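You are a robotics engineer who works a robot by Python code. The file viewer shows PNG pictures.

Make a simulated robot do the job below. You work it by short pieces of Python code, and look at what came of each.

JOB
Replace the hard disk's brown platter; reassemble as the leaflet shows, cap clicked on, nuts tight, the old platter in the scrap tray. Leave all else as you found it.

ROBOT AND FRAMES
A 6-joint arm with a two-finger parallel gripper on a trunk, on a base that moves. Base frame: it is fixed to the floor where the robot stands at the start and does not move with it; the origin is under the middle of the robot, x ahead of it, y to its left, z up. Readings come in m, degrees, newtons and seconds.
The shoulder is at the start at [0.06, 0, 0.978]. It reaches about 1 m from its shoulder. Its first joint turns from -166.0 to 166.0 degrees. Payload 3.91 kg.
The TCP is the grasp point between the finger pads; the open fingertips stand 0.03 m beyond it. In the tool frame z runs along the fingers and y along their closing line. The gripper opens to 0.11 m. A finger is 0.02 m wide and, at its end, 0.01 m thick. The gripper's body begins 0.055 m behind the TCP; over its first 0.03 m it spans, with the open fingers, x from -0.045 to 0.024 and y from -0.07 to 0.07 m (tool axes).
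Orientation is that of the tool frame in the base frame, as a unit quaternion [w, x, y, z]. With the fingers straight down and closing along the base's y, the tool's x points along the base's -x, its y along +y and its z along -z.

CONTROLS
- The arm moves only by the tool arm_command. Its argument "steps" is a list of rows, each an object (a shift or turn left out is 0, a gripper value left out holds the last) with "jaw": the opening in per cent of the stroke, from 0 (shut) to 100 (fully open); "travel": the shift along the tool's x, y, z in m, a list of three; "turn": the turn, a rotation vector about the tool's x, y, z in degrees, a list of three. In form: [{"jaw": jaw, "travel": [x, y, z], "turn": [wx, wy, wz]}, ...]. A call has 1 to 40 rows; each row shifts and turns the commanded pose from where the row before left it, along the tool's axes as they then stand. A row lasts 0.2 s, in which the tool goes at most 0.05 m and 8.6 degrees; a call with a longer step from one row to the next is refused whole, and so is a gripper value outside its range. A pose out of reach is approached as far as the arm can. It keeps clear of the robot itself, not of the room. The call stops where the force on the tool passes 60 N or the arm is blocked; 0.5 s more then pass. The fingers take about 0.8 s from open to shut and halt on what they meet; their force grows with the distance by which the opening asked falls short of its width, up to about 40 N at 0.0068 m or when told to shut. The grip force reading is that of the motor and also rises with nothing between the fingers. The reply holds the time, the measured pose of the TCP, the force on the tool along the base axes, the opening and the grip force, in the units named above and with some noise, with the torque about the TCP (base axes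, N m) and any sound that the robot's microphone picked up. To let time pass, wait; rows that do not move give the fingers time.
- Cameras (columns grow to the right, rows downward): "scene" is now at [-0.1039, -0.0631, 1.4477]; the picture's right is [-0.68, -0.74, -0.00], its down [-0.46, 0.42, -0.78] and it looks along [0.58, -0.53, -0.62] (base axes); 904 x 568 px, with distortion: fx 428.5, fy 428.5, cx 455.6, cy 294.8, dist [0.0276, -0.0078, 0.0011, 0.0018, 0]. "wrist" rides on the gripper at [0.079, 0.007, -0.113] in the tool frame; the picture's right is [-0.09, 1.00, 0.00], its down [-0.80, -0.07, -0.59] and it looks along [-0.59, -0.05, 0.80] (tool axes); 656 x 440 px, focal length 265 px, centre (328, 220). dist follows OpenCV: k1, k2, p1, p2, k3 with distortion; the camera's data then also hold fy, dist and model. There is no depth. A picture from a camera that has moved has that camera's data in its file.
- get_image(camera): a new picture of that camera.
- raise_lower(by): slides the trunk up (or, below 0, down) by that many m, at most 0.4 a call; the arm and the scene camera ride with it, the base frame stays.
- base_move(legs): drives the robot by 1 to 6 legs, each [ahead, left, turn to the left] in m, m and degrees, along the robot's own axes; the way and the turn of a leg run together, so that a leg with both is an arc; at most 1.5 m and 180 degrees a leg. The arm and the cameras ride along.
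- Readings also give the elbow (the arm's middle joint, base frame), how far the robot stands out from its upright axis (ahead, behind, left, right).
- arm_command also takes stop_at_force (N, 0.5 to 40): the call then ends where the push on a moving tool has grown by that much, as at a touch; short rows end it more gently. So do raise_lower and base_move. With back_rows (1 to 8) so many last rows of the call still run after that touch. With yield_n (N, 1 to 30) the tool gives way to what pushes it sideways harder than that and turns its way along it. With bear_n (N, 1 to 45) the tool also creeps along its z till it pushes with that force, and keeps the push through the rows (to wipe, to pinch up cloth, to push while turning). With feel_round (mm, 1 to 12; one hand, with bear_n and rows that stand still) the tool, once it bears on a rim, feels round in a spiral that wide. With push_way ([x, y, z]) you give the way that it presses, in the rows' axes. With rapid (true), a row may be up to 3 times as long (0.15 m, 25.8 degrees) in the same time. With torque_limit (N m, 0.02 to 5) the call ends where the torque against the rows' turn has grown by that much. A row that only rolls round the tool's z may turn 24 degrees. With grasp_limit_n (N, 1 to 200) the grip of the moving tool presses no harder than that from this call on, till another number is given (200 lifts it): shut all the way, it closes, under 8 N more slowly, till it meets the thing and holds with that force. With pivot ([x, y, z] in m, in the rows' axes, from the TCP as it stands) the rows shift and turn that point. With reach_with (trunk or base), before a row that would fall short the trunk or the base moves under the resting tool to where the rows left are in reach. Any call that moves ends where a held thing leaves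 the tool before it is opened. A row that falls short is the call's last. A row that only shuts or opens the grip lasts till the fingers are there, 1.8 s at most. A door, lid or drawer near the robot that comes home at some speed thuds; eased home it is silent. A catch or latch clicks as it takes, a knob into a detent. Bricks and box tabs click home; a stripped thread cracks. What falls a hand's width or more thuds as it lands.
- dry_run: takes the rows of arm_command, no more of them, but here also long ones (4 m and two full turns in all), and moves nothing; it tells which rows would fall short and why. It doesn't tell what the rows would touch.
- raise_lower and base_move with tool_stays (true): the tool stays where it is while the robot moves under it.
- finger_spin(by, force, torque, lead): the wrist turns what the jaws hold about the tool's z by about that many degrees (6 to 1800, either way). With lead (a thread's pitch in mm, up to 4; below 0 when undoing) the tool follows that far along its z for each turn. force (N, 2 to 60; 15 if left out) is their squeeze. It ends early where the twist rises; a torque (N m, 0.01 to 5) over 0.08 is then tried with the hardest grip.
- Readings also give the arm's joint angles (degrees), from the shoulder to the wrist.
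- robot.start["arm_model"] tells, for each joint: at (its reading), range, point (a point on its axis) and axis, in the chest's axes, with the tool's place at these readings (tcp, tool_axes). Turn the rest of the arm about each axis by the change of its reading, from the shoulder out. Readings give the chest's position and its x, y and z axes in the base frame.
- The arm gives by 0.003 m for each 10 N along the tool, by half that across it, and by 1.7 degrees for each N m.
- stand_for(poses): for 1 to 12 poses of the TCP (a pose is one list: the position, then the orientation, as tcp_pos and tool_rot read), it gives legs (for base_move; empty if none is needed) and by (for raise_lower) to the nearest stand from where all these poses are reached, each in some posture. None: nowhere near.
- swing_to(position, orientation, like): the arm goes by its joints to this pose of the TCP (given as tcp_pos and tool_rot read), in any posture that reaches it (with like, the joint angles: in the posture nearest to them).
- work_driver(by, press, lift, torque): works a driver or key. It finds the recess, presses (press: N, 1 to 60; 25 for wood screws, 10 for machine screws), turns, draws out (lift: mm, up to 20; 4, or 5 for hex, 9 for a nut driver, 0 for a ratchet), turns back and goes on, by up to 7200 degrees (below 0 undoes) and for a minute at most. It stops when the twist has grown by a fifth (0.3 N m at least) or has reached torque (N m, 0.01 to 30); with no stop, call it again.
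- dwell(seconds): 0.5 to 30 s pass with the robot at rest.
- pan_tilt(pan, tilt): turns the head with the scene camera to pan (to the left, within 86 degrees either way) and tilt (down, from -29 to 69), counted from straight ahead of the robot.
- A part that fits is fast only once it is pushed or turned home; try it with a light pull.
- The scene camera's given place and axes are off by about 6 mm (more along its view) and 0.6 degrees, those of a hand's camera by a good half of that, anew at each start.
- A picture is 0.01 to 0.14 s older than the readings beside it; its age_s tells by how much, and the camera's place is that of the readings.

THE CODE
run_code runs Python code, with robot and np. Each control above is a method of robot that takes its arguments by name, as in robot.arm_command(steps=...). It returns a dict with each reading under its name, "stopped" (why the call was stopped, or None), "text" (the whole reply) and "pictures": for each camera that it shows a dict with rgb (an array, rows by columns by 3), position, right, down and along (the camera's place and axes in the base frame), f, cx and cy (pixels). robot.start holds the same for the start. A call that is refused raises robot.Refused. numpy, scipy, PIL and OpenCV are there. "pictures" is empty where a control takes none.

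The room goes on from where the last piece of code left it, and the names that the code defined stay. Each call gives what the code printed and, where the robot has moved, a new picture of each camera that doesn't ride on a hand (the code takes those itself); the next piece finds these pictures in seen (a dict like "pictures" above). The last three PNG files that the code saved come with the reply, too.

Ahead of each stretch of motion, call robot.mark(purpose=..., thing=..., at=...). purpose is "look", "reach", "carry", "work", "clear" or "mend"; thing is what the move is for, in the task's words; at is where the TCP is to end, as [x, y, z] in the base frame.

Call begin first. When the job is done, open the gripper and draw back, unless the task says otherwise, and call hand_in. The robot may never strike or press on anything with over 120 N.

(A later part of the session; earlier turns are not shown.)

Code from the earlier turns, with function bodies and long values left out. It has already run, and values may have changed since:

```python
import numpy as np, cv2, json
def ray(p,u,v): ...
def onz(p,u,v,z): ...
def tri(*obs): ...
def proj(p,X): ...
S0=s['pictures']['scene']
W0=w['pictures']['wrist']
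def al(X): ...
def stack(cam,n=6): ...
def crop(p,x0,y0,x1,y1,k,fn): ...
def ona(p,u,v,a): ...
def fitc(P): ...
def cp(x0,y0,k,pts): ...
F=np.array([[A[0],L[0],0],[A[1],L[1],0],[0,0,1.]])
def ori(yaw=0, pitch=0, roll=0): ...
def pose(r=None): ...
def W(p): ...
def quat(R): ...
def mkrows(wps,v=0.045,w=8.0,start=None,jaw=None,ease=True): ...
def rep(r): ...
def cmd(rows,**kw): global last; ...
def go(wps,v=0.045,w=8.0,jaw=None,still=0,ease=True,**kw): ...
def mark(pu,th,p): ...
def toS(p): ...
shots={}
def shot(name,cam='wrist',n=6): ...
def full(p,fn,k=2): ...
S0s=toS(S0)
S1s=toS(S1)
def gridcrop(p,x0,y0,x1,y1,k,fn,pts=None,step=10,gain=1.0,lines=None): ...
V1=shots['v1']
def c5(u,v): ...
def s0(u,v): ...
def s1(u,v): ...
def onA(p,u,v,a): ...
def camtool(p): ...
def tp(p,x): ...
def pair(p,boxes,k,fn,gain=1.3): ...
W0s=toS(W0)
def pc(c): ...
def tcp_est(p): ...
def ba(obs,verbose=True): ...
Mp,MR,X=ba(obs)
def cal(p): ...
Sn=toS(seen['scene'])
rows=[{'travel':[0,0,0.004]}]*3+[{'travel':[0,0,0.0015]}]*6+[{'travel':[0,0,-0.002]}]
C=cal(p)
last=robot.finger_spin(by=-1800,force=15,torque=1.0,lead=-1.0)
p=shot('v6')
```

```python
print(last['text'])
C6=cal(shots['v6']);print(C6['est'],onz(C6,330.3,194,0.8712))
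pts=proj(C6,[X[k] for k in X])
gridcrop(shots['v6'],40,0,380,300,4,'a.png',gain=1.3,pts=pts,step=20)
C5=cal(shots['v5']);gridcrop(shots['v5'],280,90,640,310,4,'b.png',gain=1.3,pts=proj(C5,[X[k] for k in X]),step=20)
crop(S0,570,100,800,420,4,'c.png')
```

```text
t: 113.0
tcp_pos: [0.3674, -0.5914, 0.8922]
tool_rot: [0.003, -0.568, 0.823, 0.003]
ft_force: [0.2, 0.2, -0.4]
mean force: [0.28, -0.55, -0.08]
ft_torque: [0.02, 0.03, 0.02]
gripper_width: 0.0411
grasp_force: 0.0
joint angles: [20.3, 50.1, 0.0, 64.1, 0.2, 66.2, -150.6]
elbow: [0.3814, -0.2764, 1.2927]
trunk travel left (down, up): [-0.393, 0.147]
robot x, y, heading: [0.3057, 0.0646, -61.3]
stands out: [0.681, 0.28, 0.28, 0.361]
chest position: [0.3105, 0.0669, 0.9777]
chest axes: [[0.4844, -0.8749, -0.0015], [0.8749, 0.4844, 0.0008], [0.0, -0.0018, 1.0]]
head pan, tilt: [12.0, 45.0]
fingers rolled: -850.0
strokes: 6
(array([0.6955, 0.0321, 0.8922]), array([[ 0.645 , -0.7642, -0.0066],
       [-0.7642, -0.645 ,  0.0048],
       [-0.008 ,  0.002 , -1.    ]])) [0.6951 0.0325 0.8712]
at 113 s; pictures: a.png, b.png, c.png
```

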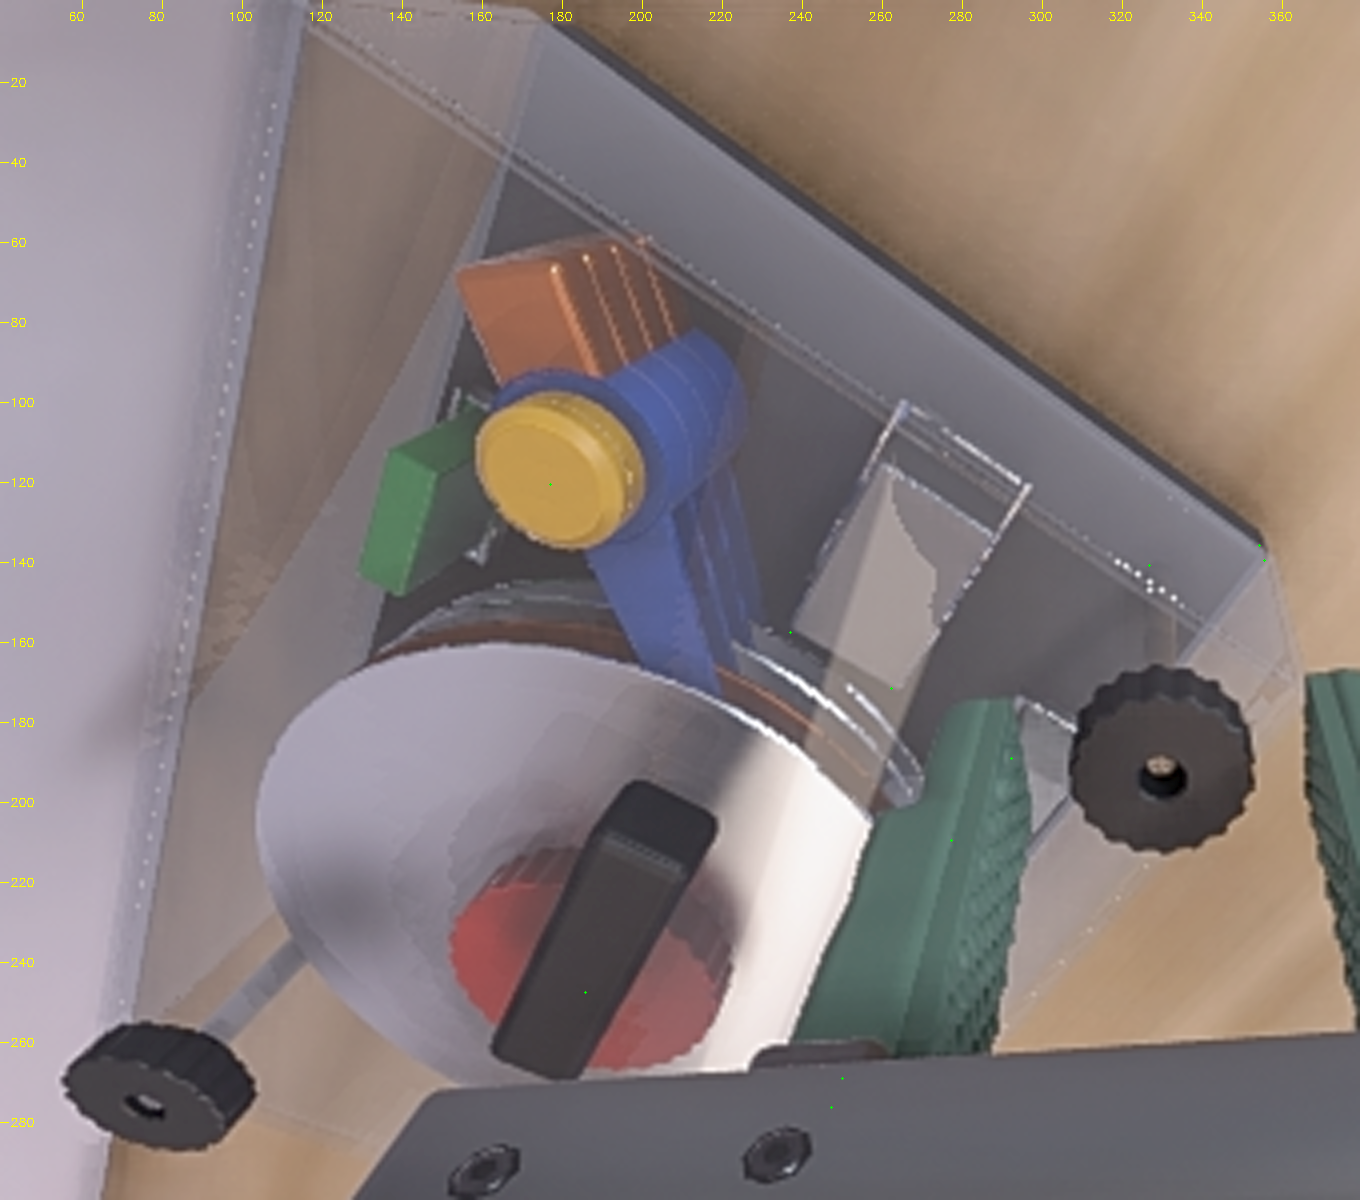

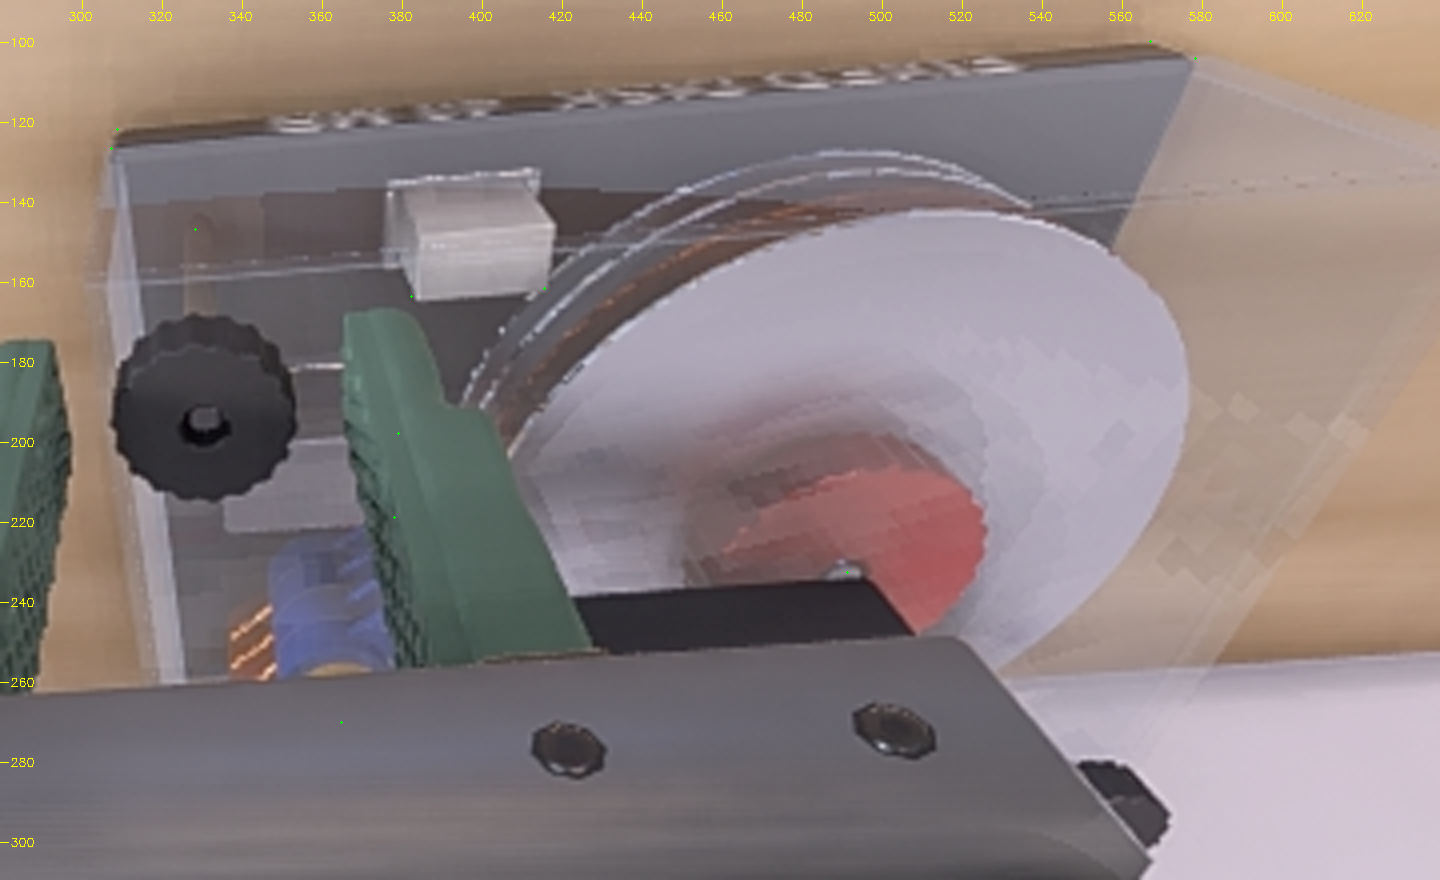

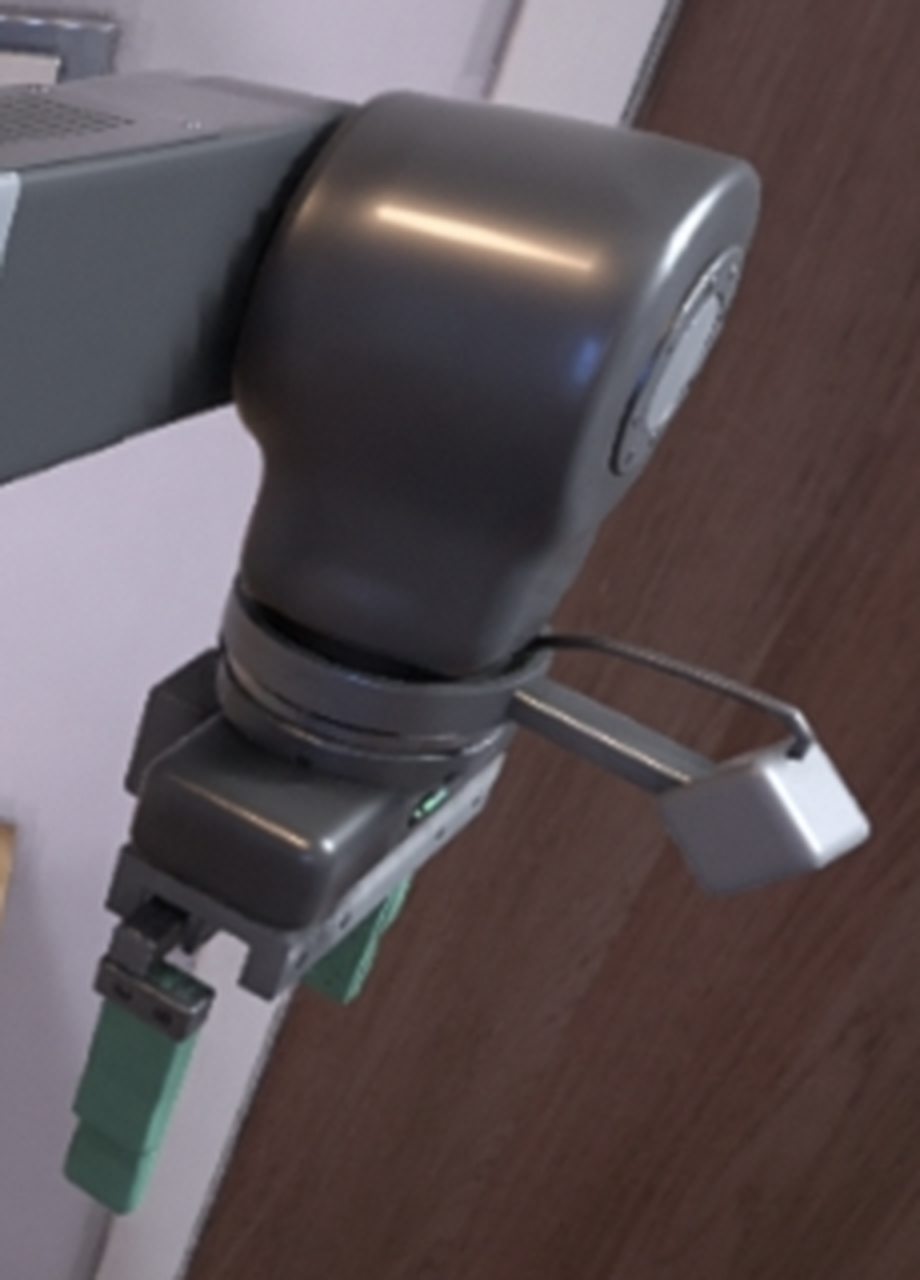

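```python
def J(w_): return float(np.clip(w_/0.11*100,0,100))
def rollrows(deg,dz=0.0,step=23.5):
    n=int(np.ceil(abs(deg)/step));return [{'turn':[0,0,deg/n],'travel':[0,0,dz/n]} for _ in range(n)]
def meanF(r):
    return F.T@np.array(r.get('mean force',r['ft_force']))
def undo_stroke(deg,wopen,wgrip,pitch=0.001,pull=0.001,first=False,back=None):
    rows=[]
    if not first: rows+=[{'jaw':J(wopen)}]
    b=rollrows(deg if back is None else back);b[0]['jaw']=J(wopen)
    if not first: b=[{'travel':[0,0,pull]}]+b
    rows+=b+[{'travel':[0,0,0]},{'jaw':J(wgrip)}]+rollrows(-deg,-pitch*deg/360)+[{'travel':[0,0,-pull]}]+[{'travel':[0,0,0]}]*3
    return rows
try:
    r=cmd(undo_stroke(300,0.036,0.023,first=True))
except robot.Refused as e: print('refused',e)
p=shot('v7');gridcrop(p,260,130,400,260,7,'a.png',gain=1.3)
```

```text
t 120.2 p [0.6956 0.0326 0.8956] x [ 0.65  -0.76  -0.013] z [-0.007  0.011 -1.   ] F [ 0.3  0.9 -0.1] T [-0.01  0.   -0.02] w 0.0258 g 15.7 J [20.4, 49.9, 0.0, 64.0, 0.5, 66.6, -151.2] stop None
  > mean force: [0.54, -0.79, 0.14]
  > joints allow a turn about the tool's z of: [320.0, -20.0]
at 120 s; pictures: scene, a.png
```

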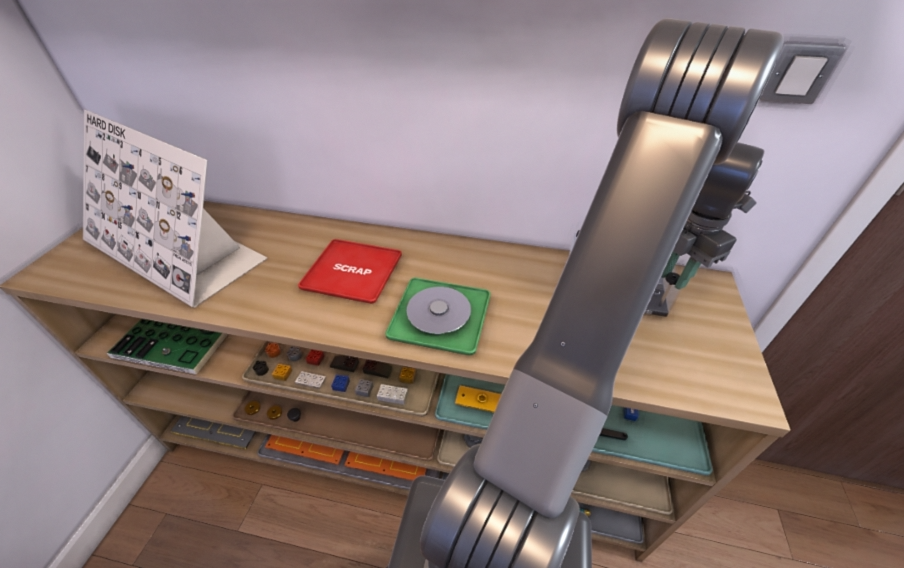

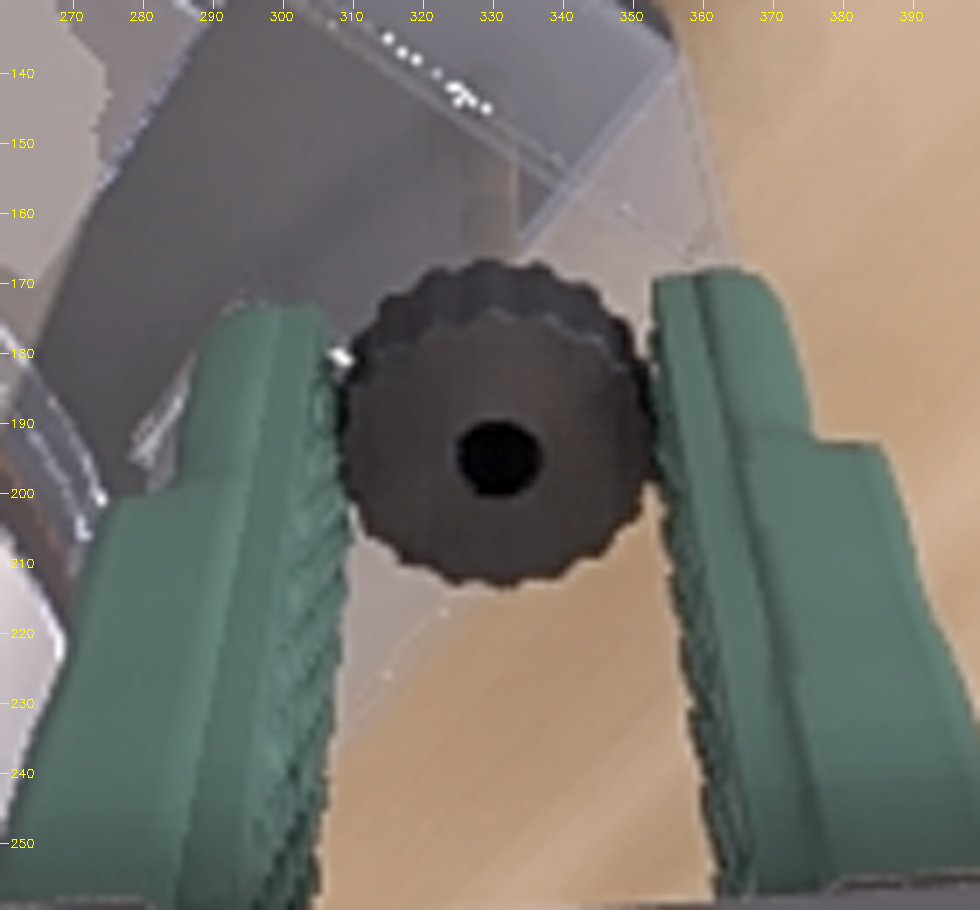

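```python
N1=np.array([0.64,-0.05])
mark('carry','front nut',(*N1,0.813))
r=cmd([{'travel':[0,0,-0.004]}]*3,stop_at_force=4)
if r['stopped'] is None and 'touch' not in r['text']:
    p0,Rc=pose()
    yaw0=np.degrees(np.arctan2(-Rc[1,0],-Rc[0,0]));print(yaw0)
    go([((p0[0]-0.005,p0[1]-0.015,0.915),ori(yaw0-20)),((0.66,-0.04,0.89),ori(yaw0-70)),((*N1,0.823),ori(0))],v=0.03,w=8)
    cmd([{'travel':[0,0,0.003]}]*2+[{'travel':[0,0,0.0015]}]*8+[{'travel':[0,0,-0.0003]}],stop_at_force=3,back_rows=1)
    p=shot('n1');full(p,'a.png',2)
```

```text
t 121.2 p [0.6968 0.0325 0.9068] x [ 0.65  -0.76  -0.014] z [-0.009  0.011 -1.   ] F [-0.8  0.4  0.1] T [ 0.03 -0.01  0.01] w 0.0258 g 16.0 J [20.3, 49.2, 0.0, 63.1, 0.4, 68.2, -151.0] stop None
  > joints allow a turn about the tool's z of: [320.0, -20.0]
130.53682628053295
t 125.4 p [ 0.638  -0.0506  0.8235] x [-1.     0.    -0.001] z [ 0.001 -0.006 -1.   ] F [-0.2  0.2  0.2] T [-0.02 -0.02 -0.02] w 0.0258 g 15.6 J [29.6, 54.6, 0.0, 68.5, -0.2, 56.5, -29.5] stop None
  > joints allow a turn about the tool's z of: [200.0, -140.0]
t 127.7 p [ 0.6396 -0.0503  0.8118] x [-1.     0.    -0.001] z [ 0.001 -0.006 -1.   ] F [-0.6  0.2  0.6] T [ 0.02 -0.02 -0.01] w 0.0258 g 15.9 J [29.6, 55.6, 0.0, 68.5, -0.2, 55.4, -29.5] stop None
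  > joints allow a turn about the tool's z of: [200.0, -140.0]
  > a touch in row 7; it went on from row 11
at 128 s; pictures: scene, a.png
```

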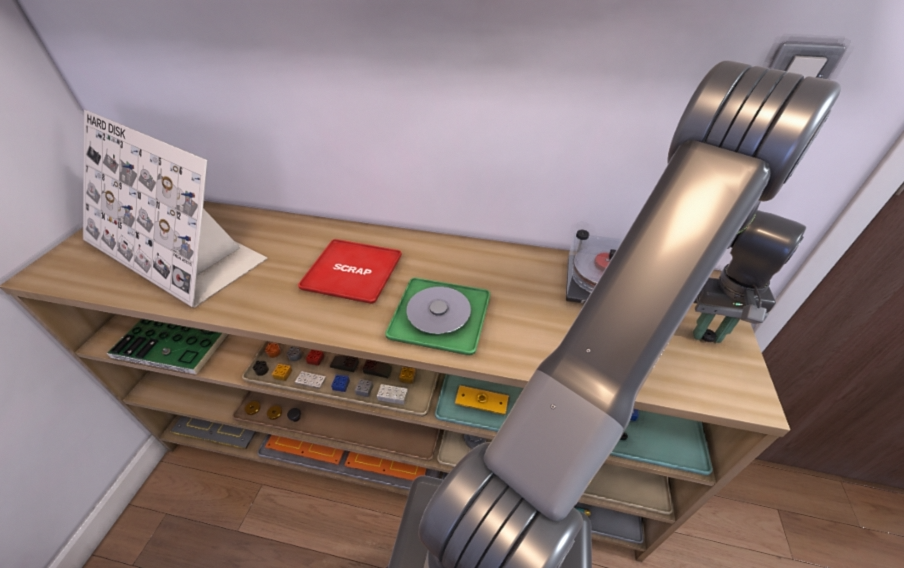

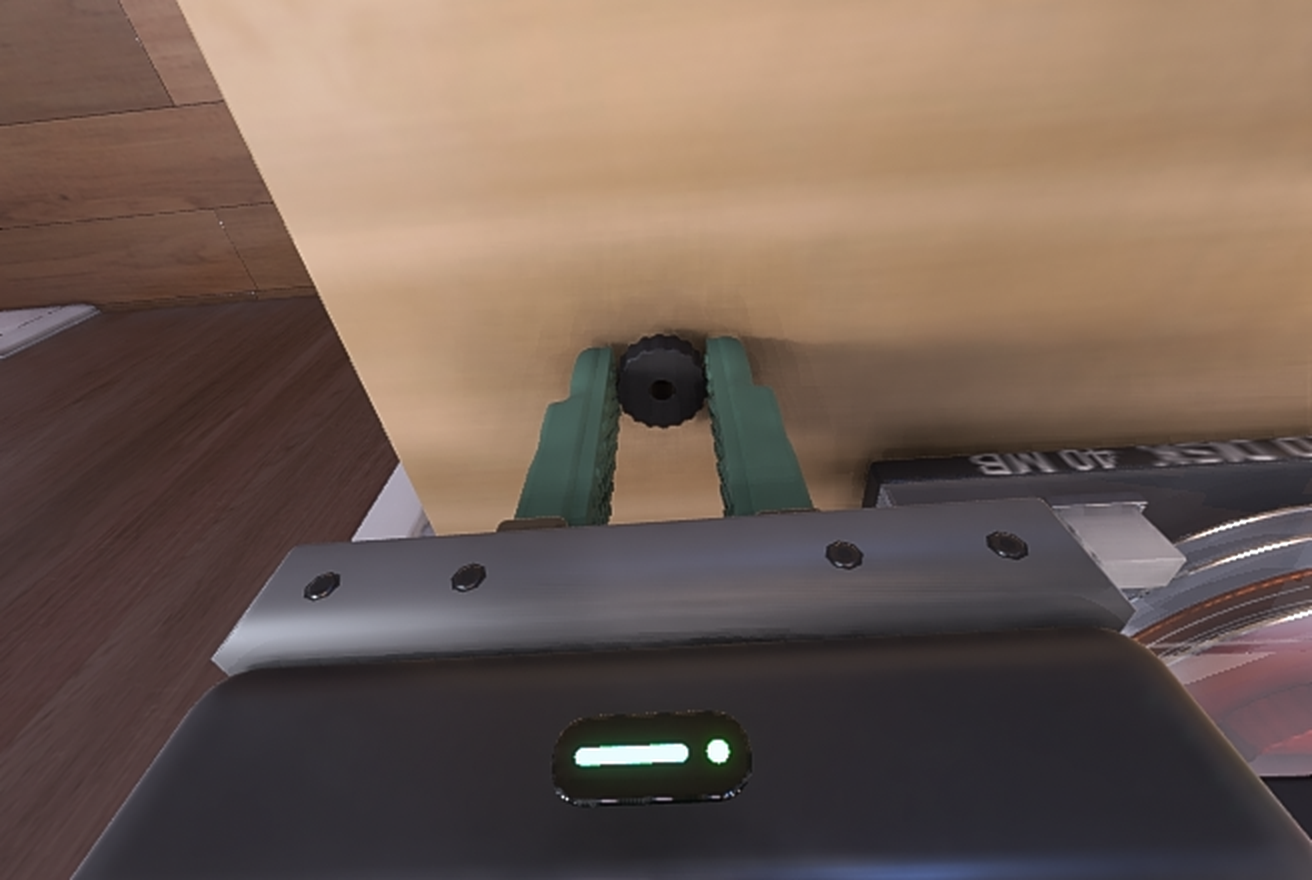

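```python
parks={'nut1':pose()}
Cn=cal(shots['n1']);print(onz(Cn,436,231.3,0.782),onz(Cn,432.5,245,0.794))
crop(S0,510,430,650,540,7,'a.png')
crop(W0,170,60,350,220,6,'b.png')
print(onz(S0s,560,488,0),onz(S0s,580,494,0),onz(S0s,620,502,0),onz(S0s,800,555,0))
print(onz(W0s,247,140,0),onz(W0s,324,78,0),onz(W0s,225,96,0),onz(W0s,142,0,0))
print([onz(C6,u,v,0.782) for u,v in((113.5,20),(95,130),(75,250),(45,420))])
print(onz(C6,76,275.5,0.868),onz(C6,175,5,0.794))
Sn=toS(seen['scene'])
pair([S1s,Sn],[(555,215,625,315)]*2,9,'c.png')
```

```text
[0.6808 0.0185 0.782 ] [0.682  0.0126 0.794 ]
[ 0.8329 -0.2222 -0.    ] [ 0.8338 -0.2892  0.    ] [ 0.8494 -0.4181  0.    ] [ 0.8596 -0.9352  0.    ]
[ 0.9027 -0.1233  0.    ] [ 0.4639 -0.1332  0.    ] [ 0.8454 -0.3111  0.    ] [ 0.8518 -0.69    0.    ]
[array([0.8586, 0.0492, 0.782 ]), array([0.8583, 0.1377, 0.782 ]), array([0.8575, 0.3028, 0.782 ]), array([0.8576, 0.9817, 0.782 ])]
[0.8091 0.2018 0.868 ] [0.8228 0.0152 0.794 ]
at 128 s; pictures: a.png, b.png, c.png
```

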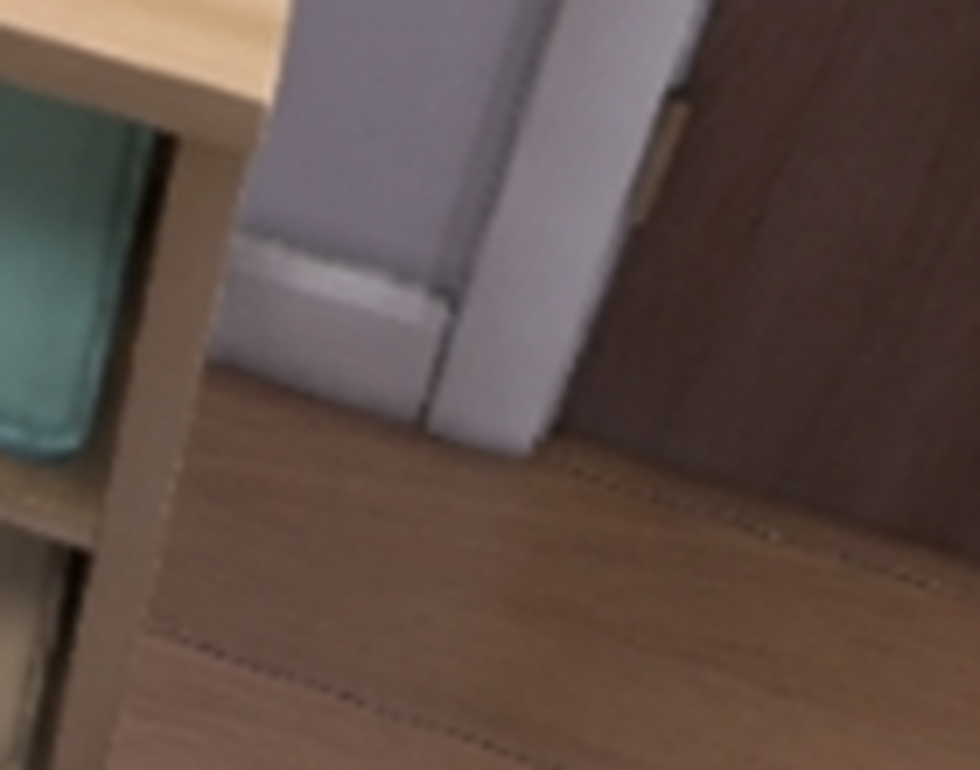

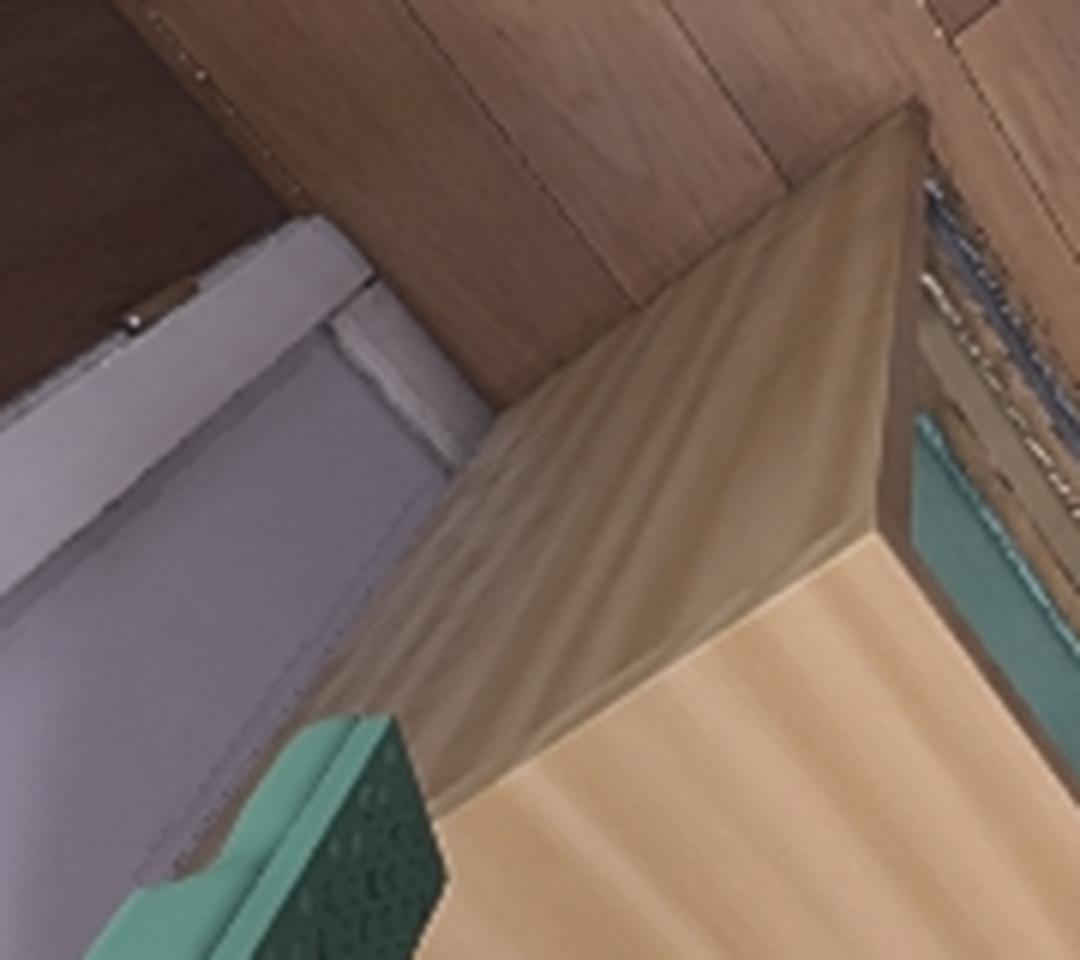

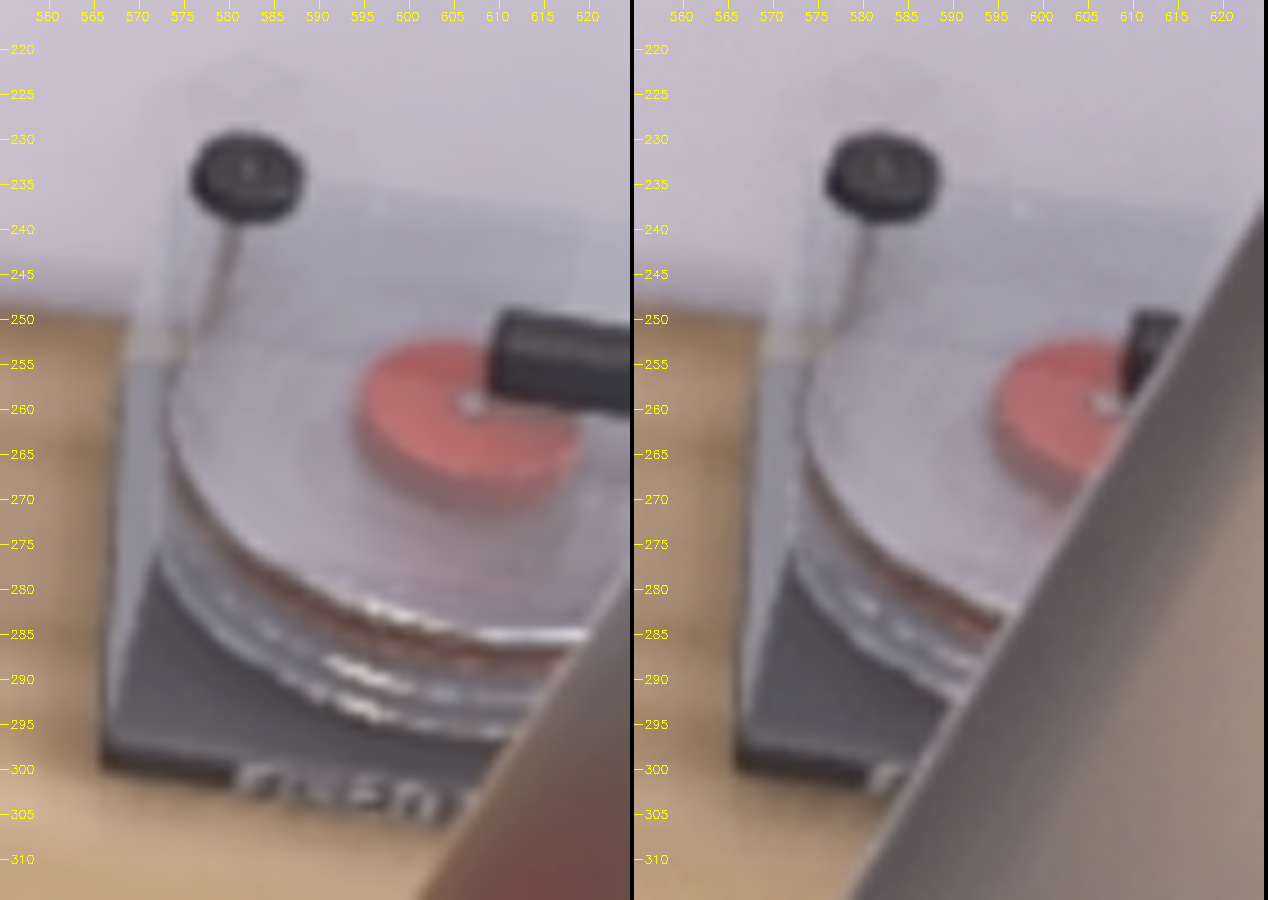

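```python
t0,Rs=pose(robot.start)
def box(x,y,z):
    P=[]
    for s_ in np.linspace(0,1,25):
        for i in(0,1):
            for j in(0,1):
                P+=[(x[0]+s_*(x[1]-x[0]),y[i],z[j]),(x[i],y[0]+s_*(y[1]-y[0]),z[j]),(x[i],y[j],z[0]+s_*(z[1]-z[0]))]
    return np.array(P)
P=np.vstack([box((-.024,.024),(-.06,.06),(-.07,-.055)),box((-.045,-.024),(-.03,.03),(-.105,-.065)),box((-.01,.01),(.055,.065),(0.0,.03))])
gridcrop(S0s,575,240,720,420,6.5,'a.png',pts=proj(S0s,t0+P@Rs.T),gain=1.4)
gridcrop(S0s,575,240,720,420,6.5,'b.png',gain=1.4)
```

```text
at 128 s; pictures: a.png, b.png
```

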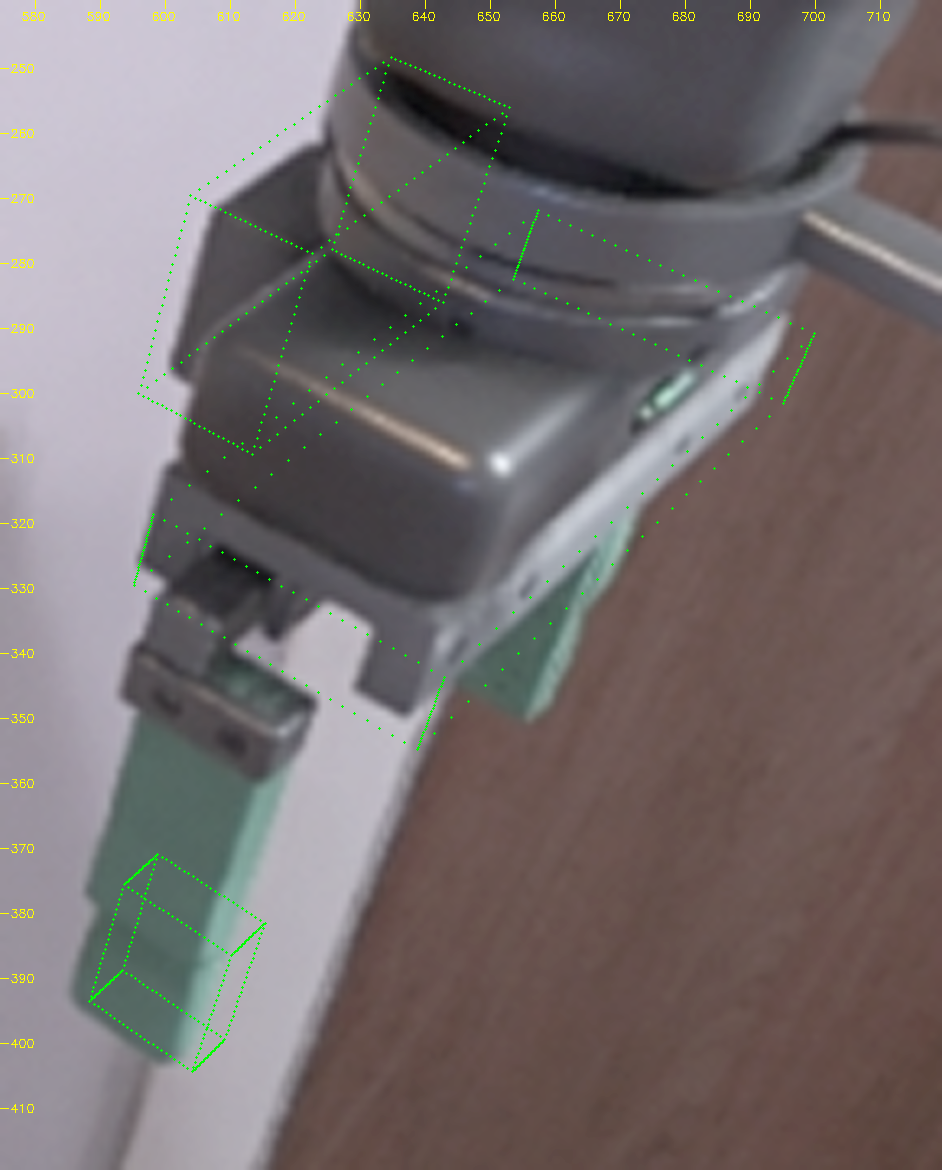

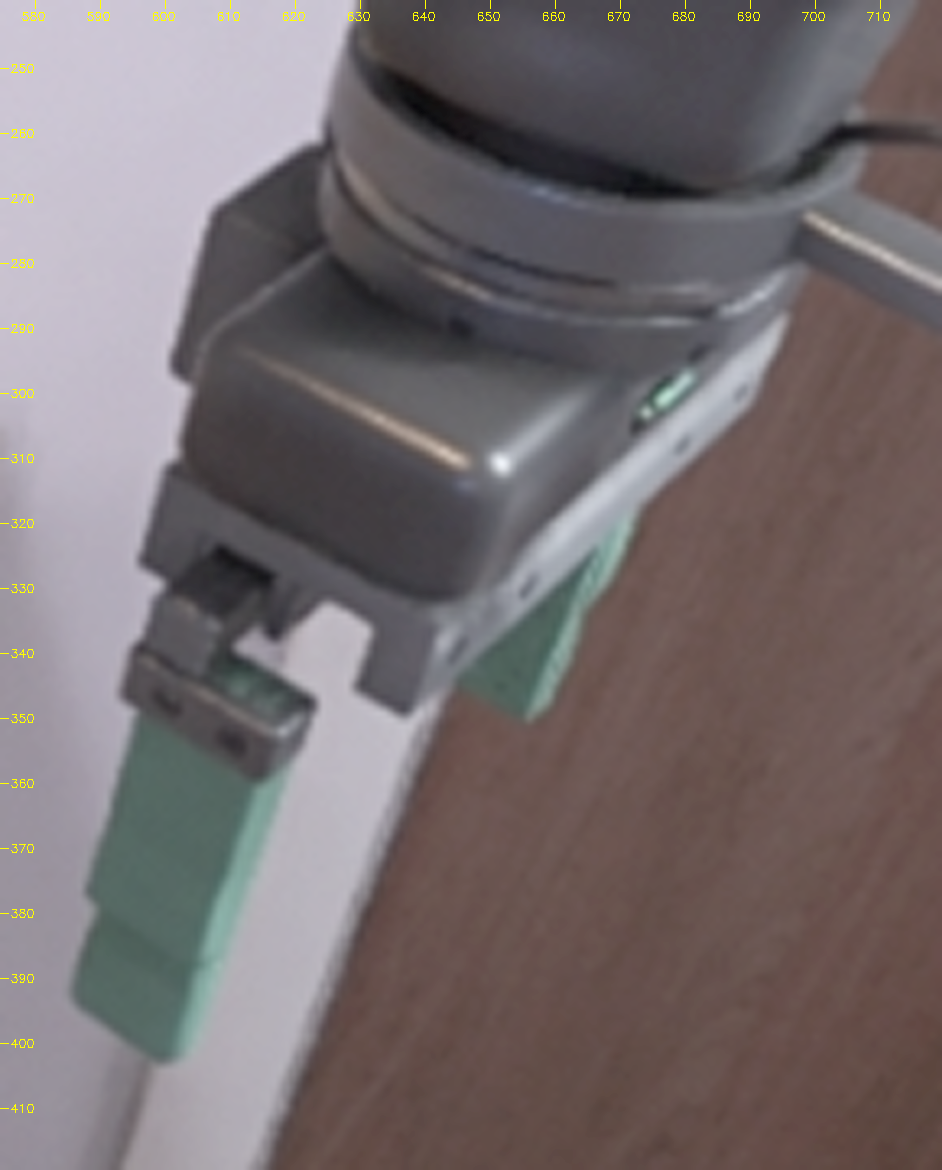

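```python
def at_pivot(P,R,d=0.027): return (np.array(P,float)-R[:,2]*d,R)
NB=np.array([0.8091,0.2018,0.8645])
mark('clear','front nut',(0.64,-0.05,0.86))
p0,_=pose()
hov=at_pivot(NB+[0,0,0.02],ori(-50,15))
rows=[{'jaw':J(0.04)}]+mkrows([((0.641,-0.048,0.87),ori())],v=0.03,ease=False)
cmd(rows)
mark('reach','rear nut',hov[0])
rows=mkrows([((0.68,0.02,0.935),ori(-12,5)),((0.77,0.18,0.94),ori(-42,14)),hov],v=0.035,w=7)
print(robot.dry_run(steps=rows)['text'])
cmd(rows)
p=shot('r1');full(p,'a.png',2);gridcrop(p,260,120,400,250,7,'b.png',gain=1.3,pts=proj(cal(p),[NB+[0.0135*np.cos(t),0.0135*np.sin(t),0.0035] for t in np.arange(0,6.28,0.2)]+[NB+[0,0,0.0035]]))
print(last['stands out'])
```

```text
t 129.2 p [ 0.64   -0.0501  0.8713] x [-1.     0.002  0.002] z [-0.002  0.003 -1.   ] F [ 0.2 -0.2 -0.3] T [-0.01 -0.    0.01] w 0.0397 g 0.1 J [29.5, 50.8, 0.0, 66.8, 0.3, 62.4, -29.7] stop None
  > joints allow a turn about the tool's z of: [200.0, -140.0]
every row is in reach
t 132.4 p [0.8069 0.2074 0.91  ] x [-0.618  0.742 -0.261] z [ 0.172 -0.197 -0.965] F [ 0.4 -0.   0.7] T [-0.04 -0.    0.02] w 0.0397 g 0.0 J [-0.8, 51.2, 0.0, 62.7, -13.7, 56.9, 57.4] stop None
  > joints allow a turn about the tool's z of: [110.0, -230.0]
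[0.765, 0.28, 0.28, 0.28]
at 132 s; pictures: scene, a.png, b.png
```

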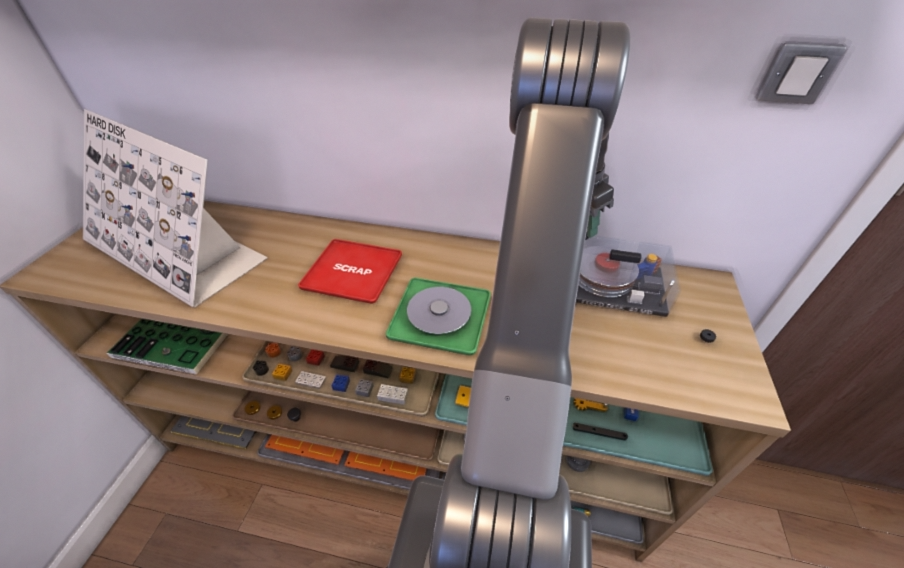

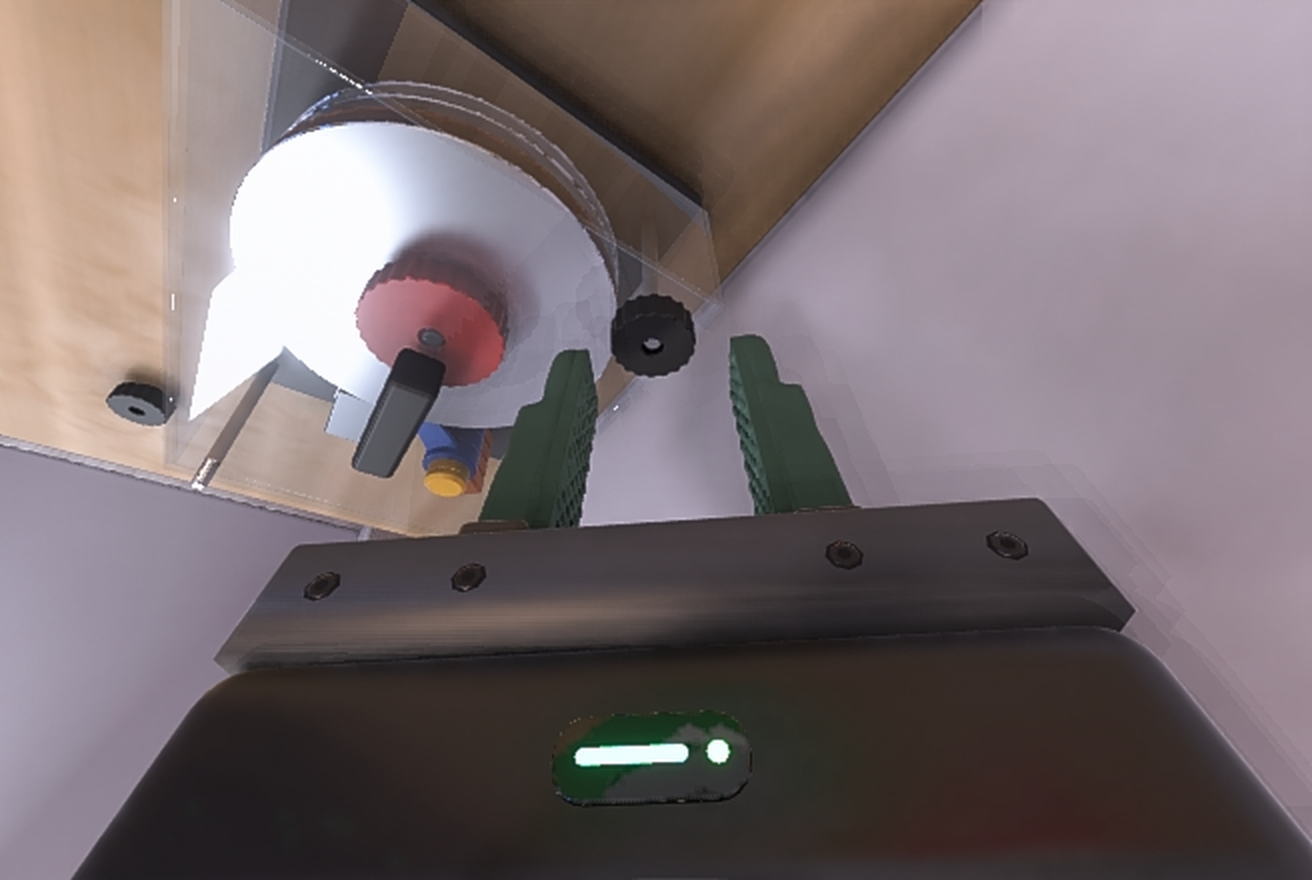

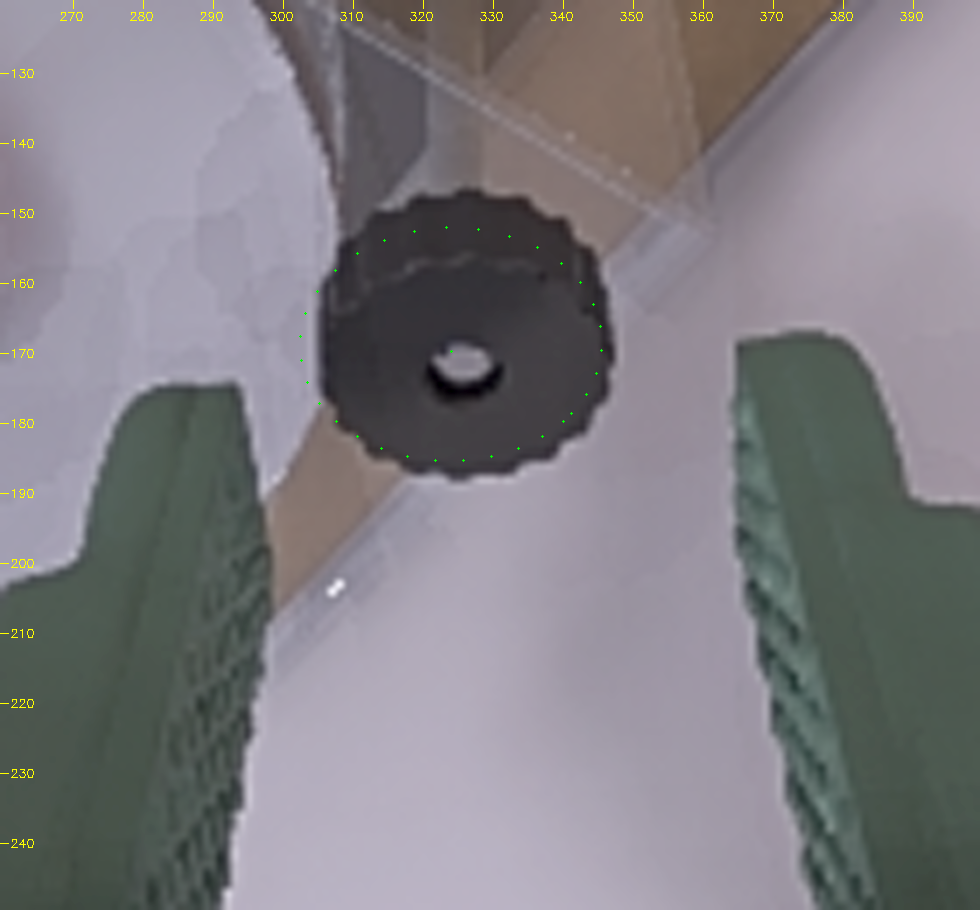

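```python
Cr=cal(shots['r1']);print(Cr['est'],pose())
Xn=onz(Cr,326,172.3,0.868);print(Xn,tri((Cr,326,172.3),(C6,76,275.5)))
print('front stud',onz(Cr,99,243.5,0.8665),'red stud',tri((Cr,215.3,168.6),(cal(V1),369.7,220.6)))
off=pose()[0]-Cr['est'][0]
NB=np.array([Xn[0],Xn[1],0.8650])
TH=17;PS=45
go([at_pivot(NB+[0,0,0.012],ori(-PS,TH)),at_pivot(NB,ori(-PS,TH))],v=0.005,w=3,stop_at_force=4,still=2)
p=shot('r2');gridcrop(p,260,120,400,250,7,'b.png',gain=1.3,pts=proj(cal(p),[NB+[0.0135*np.cos(t),0.0135*np.sin(t),0.003] for t in np.arange(0,6.28,0.2)]+[NB+[0,0,0.003]]))
print(last['stands out'],cal(p)['est'],at_pivot(NB,ori(-PS,TH)))
```

```text
(array([0.8079, 0.2082, 0.9096]), array([[-0.619 ,  0.7666,  0.1707],
       [ 0.7412,  0.6421, -0.1959],
       [-0.2598,  0.0053, -0.9657]])) (array([0.8069, 0.2074, 0.91  ]), array([[-0.6179,  0.7672,  0.1719],
       [ 0.7415,  0.6414, -0.1969],
       [-0.2613,  0.0058, -0.9652]]))
[0.8113 0.2008 0.868 ] (array([0.8099, 0.2015, 0.8686]), [0.0009741375623893057, 0.0009741375623895006])
front stud [0.6967 0.0281 0.8665] red stud (array([0.7539, 0.1471, 0.8489]), [0.0002730969863695734, 0.00027309698636957496])
t 134.4 p [0.8066 0.2075 0.89  ] x [-0.677  0.675 -0.295] z [ 0.204 -0.213 -0.956] F [-0.5  0.5 -0.1] T [-0.   -0.01 -0.01] w 0.0397 g 0.1 J [-1.0, 51.6, 0.0, 66.1, -15.9, 51.5, 54.6] stop None
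  > mean force: [0.43, -0.26, 0.12]
  > joints allow a turn about the tool's z of: [110.0, -220.0]
[0.759, 0.28, 0.28, 0.28] (array([0.8069, 0.2066, 0.8909]), array([[-0.6767,  0.7076,  0.2036],
       [ 0.6749,  0.7066, -0.2126],
       [-0.2943, -0.0065, -0.9557]])) (array([0.8058, 0.2064, 0.8908]), array([[-0.6762,  0.7071,  0.2067],
       [ 0.6762,  0.7071, -0.2067],
       [-0.2924,  0.    , -0.9563]]))
at 134 s; pictures: scene, b.png
```

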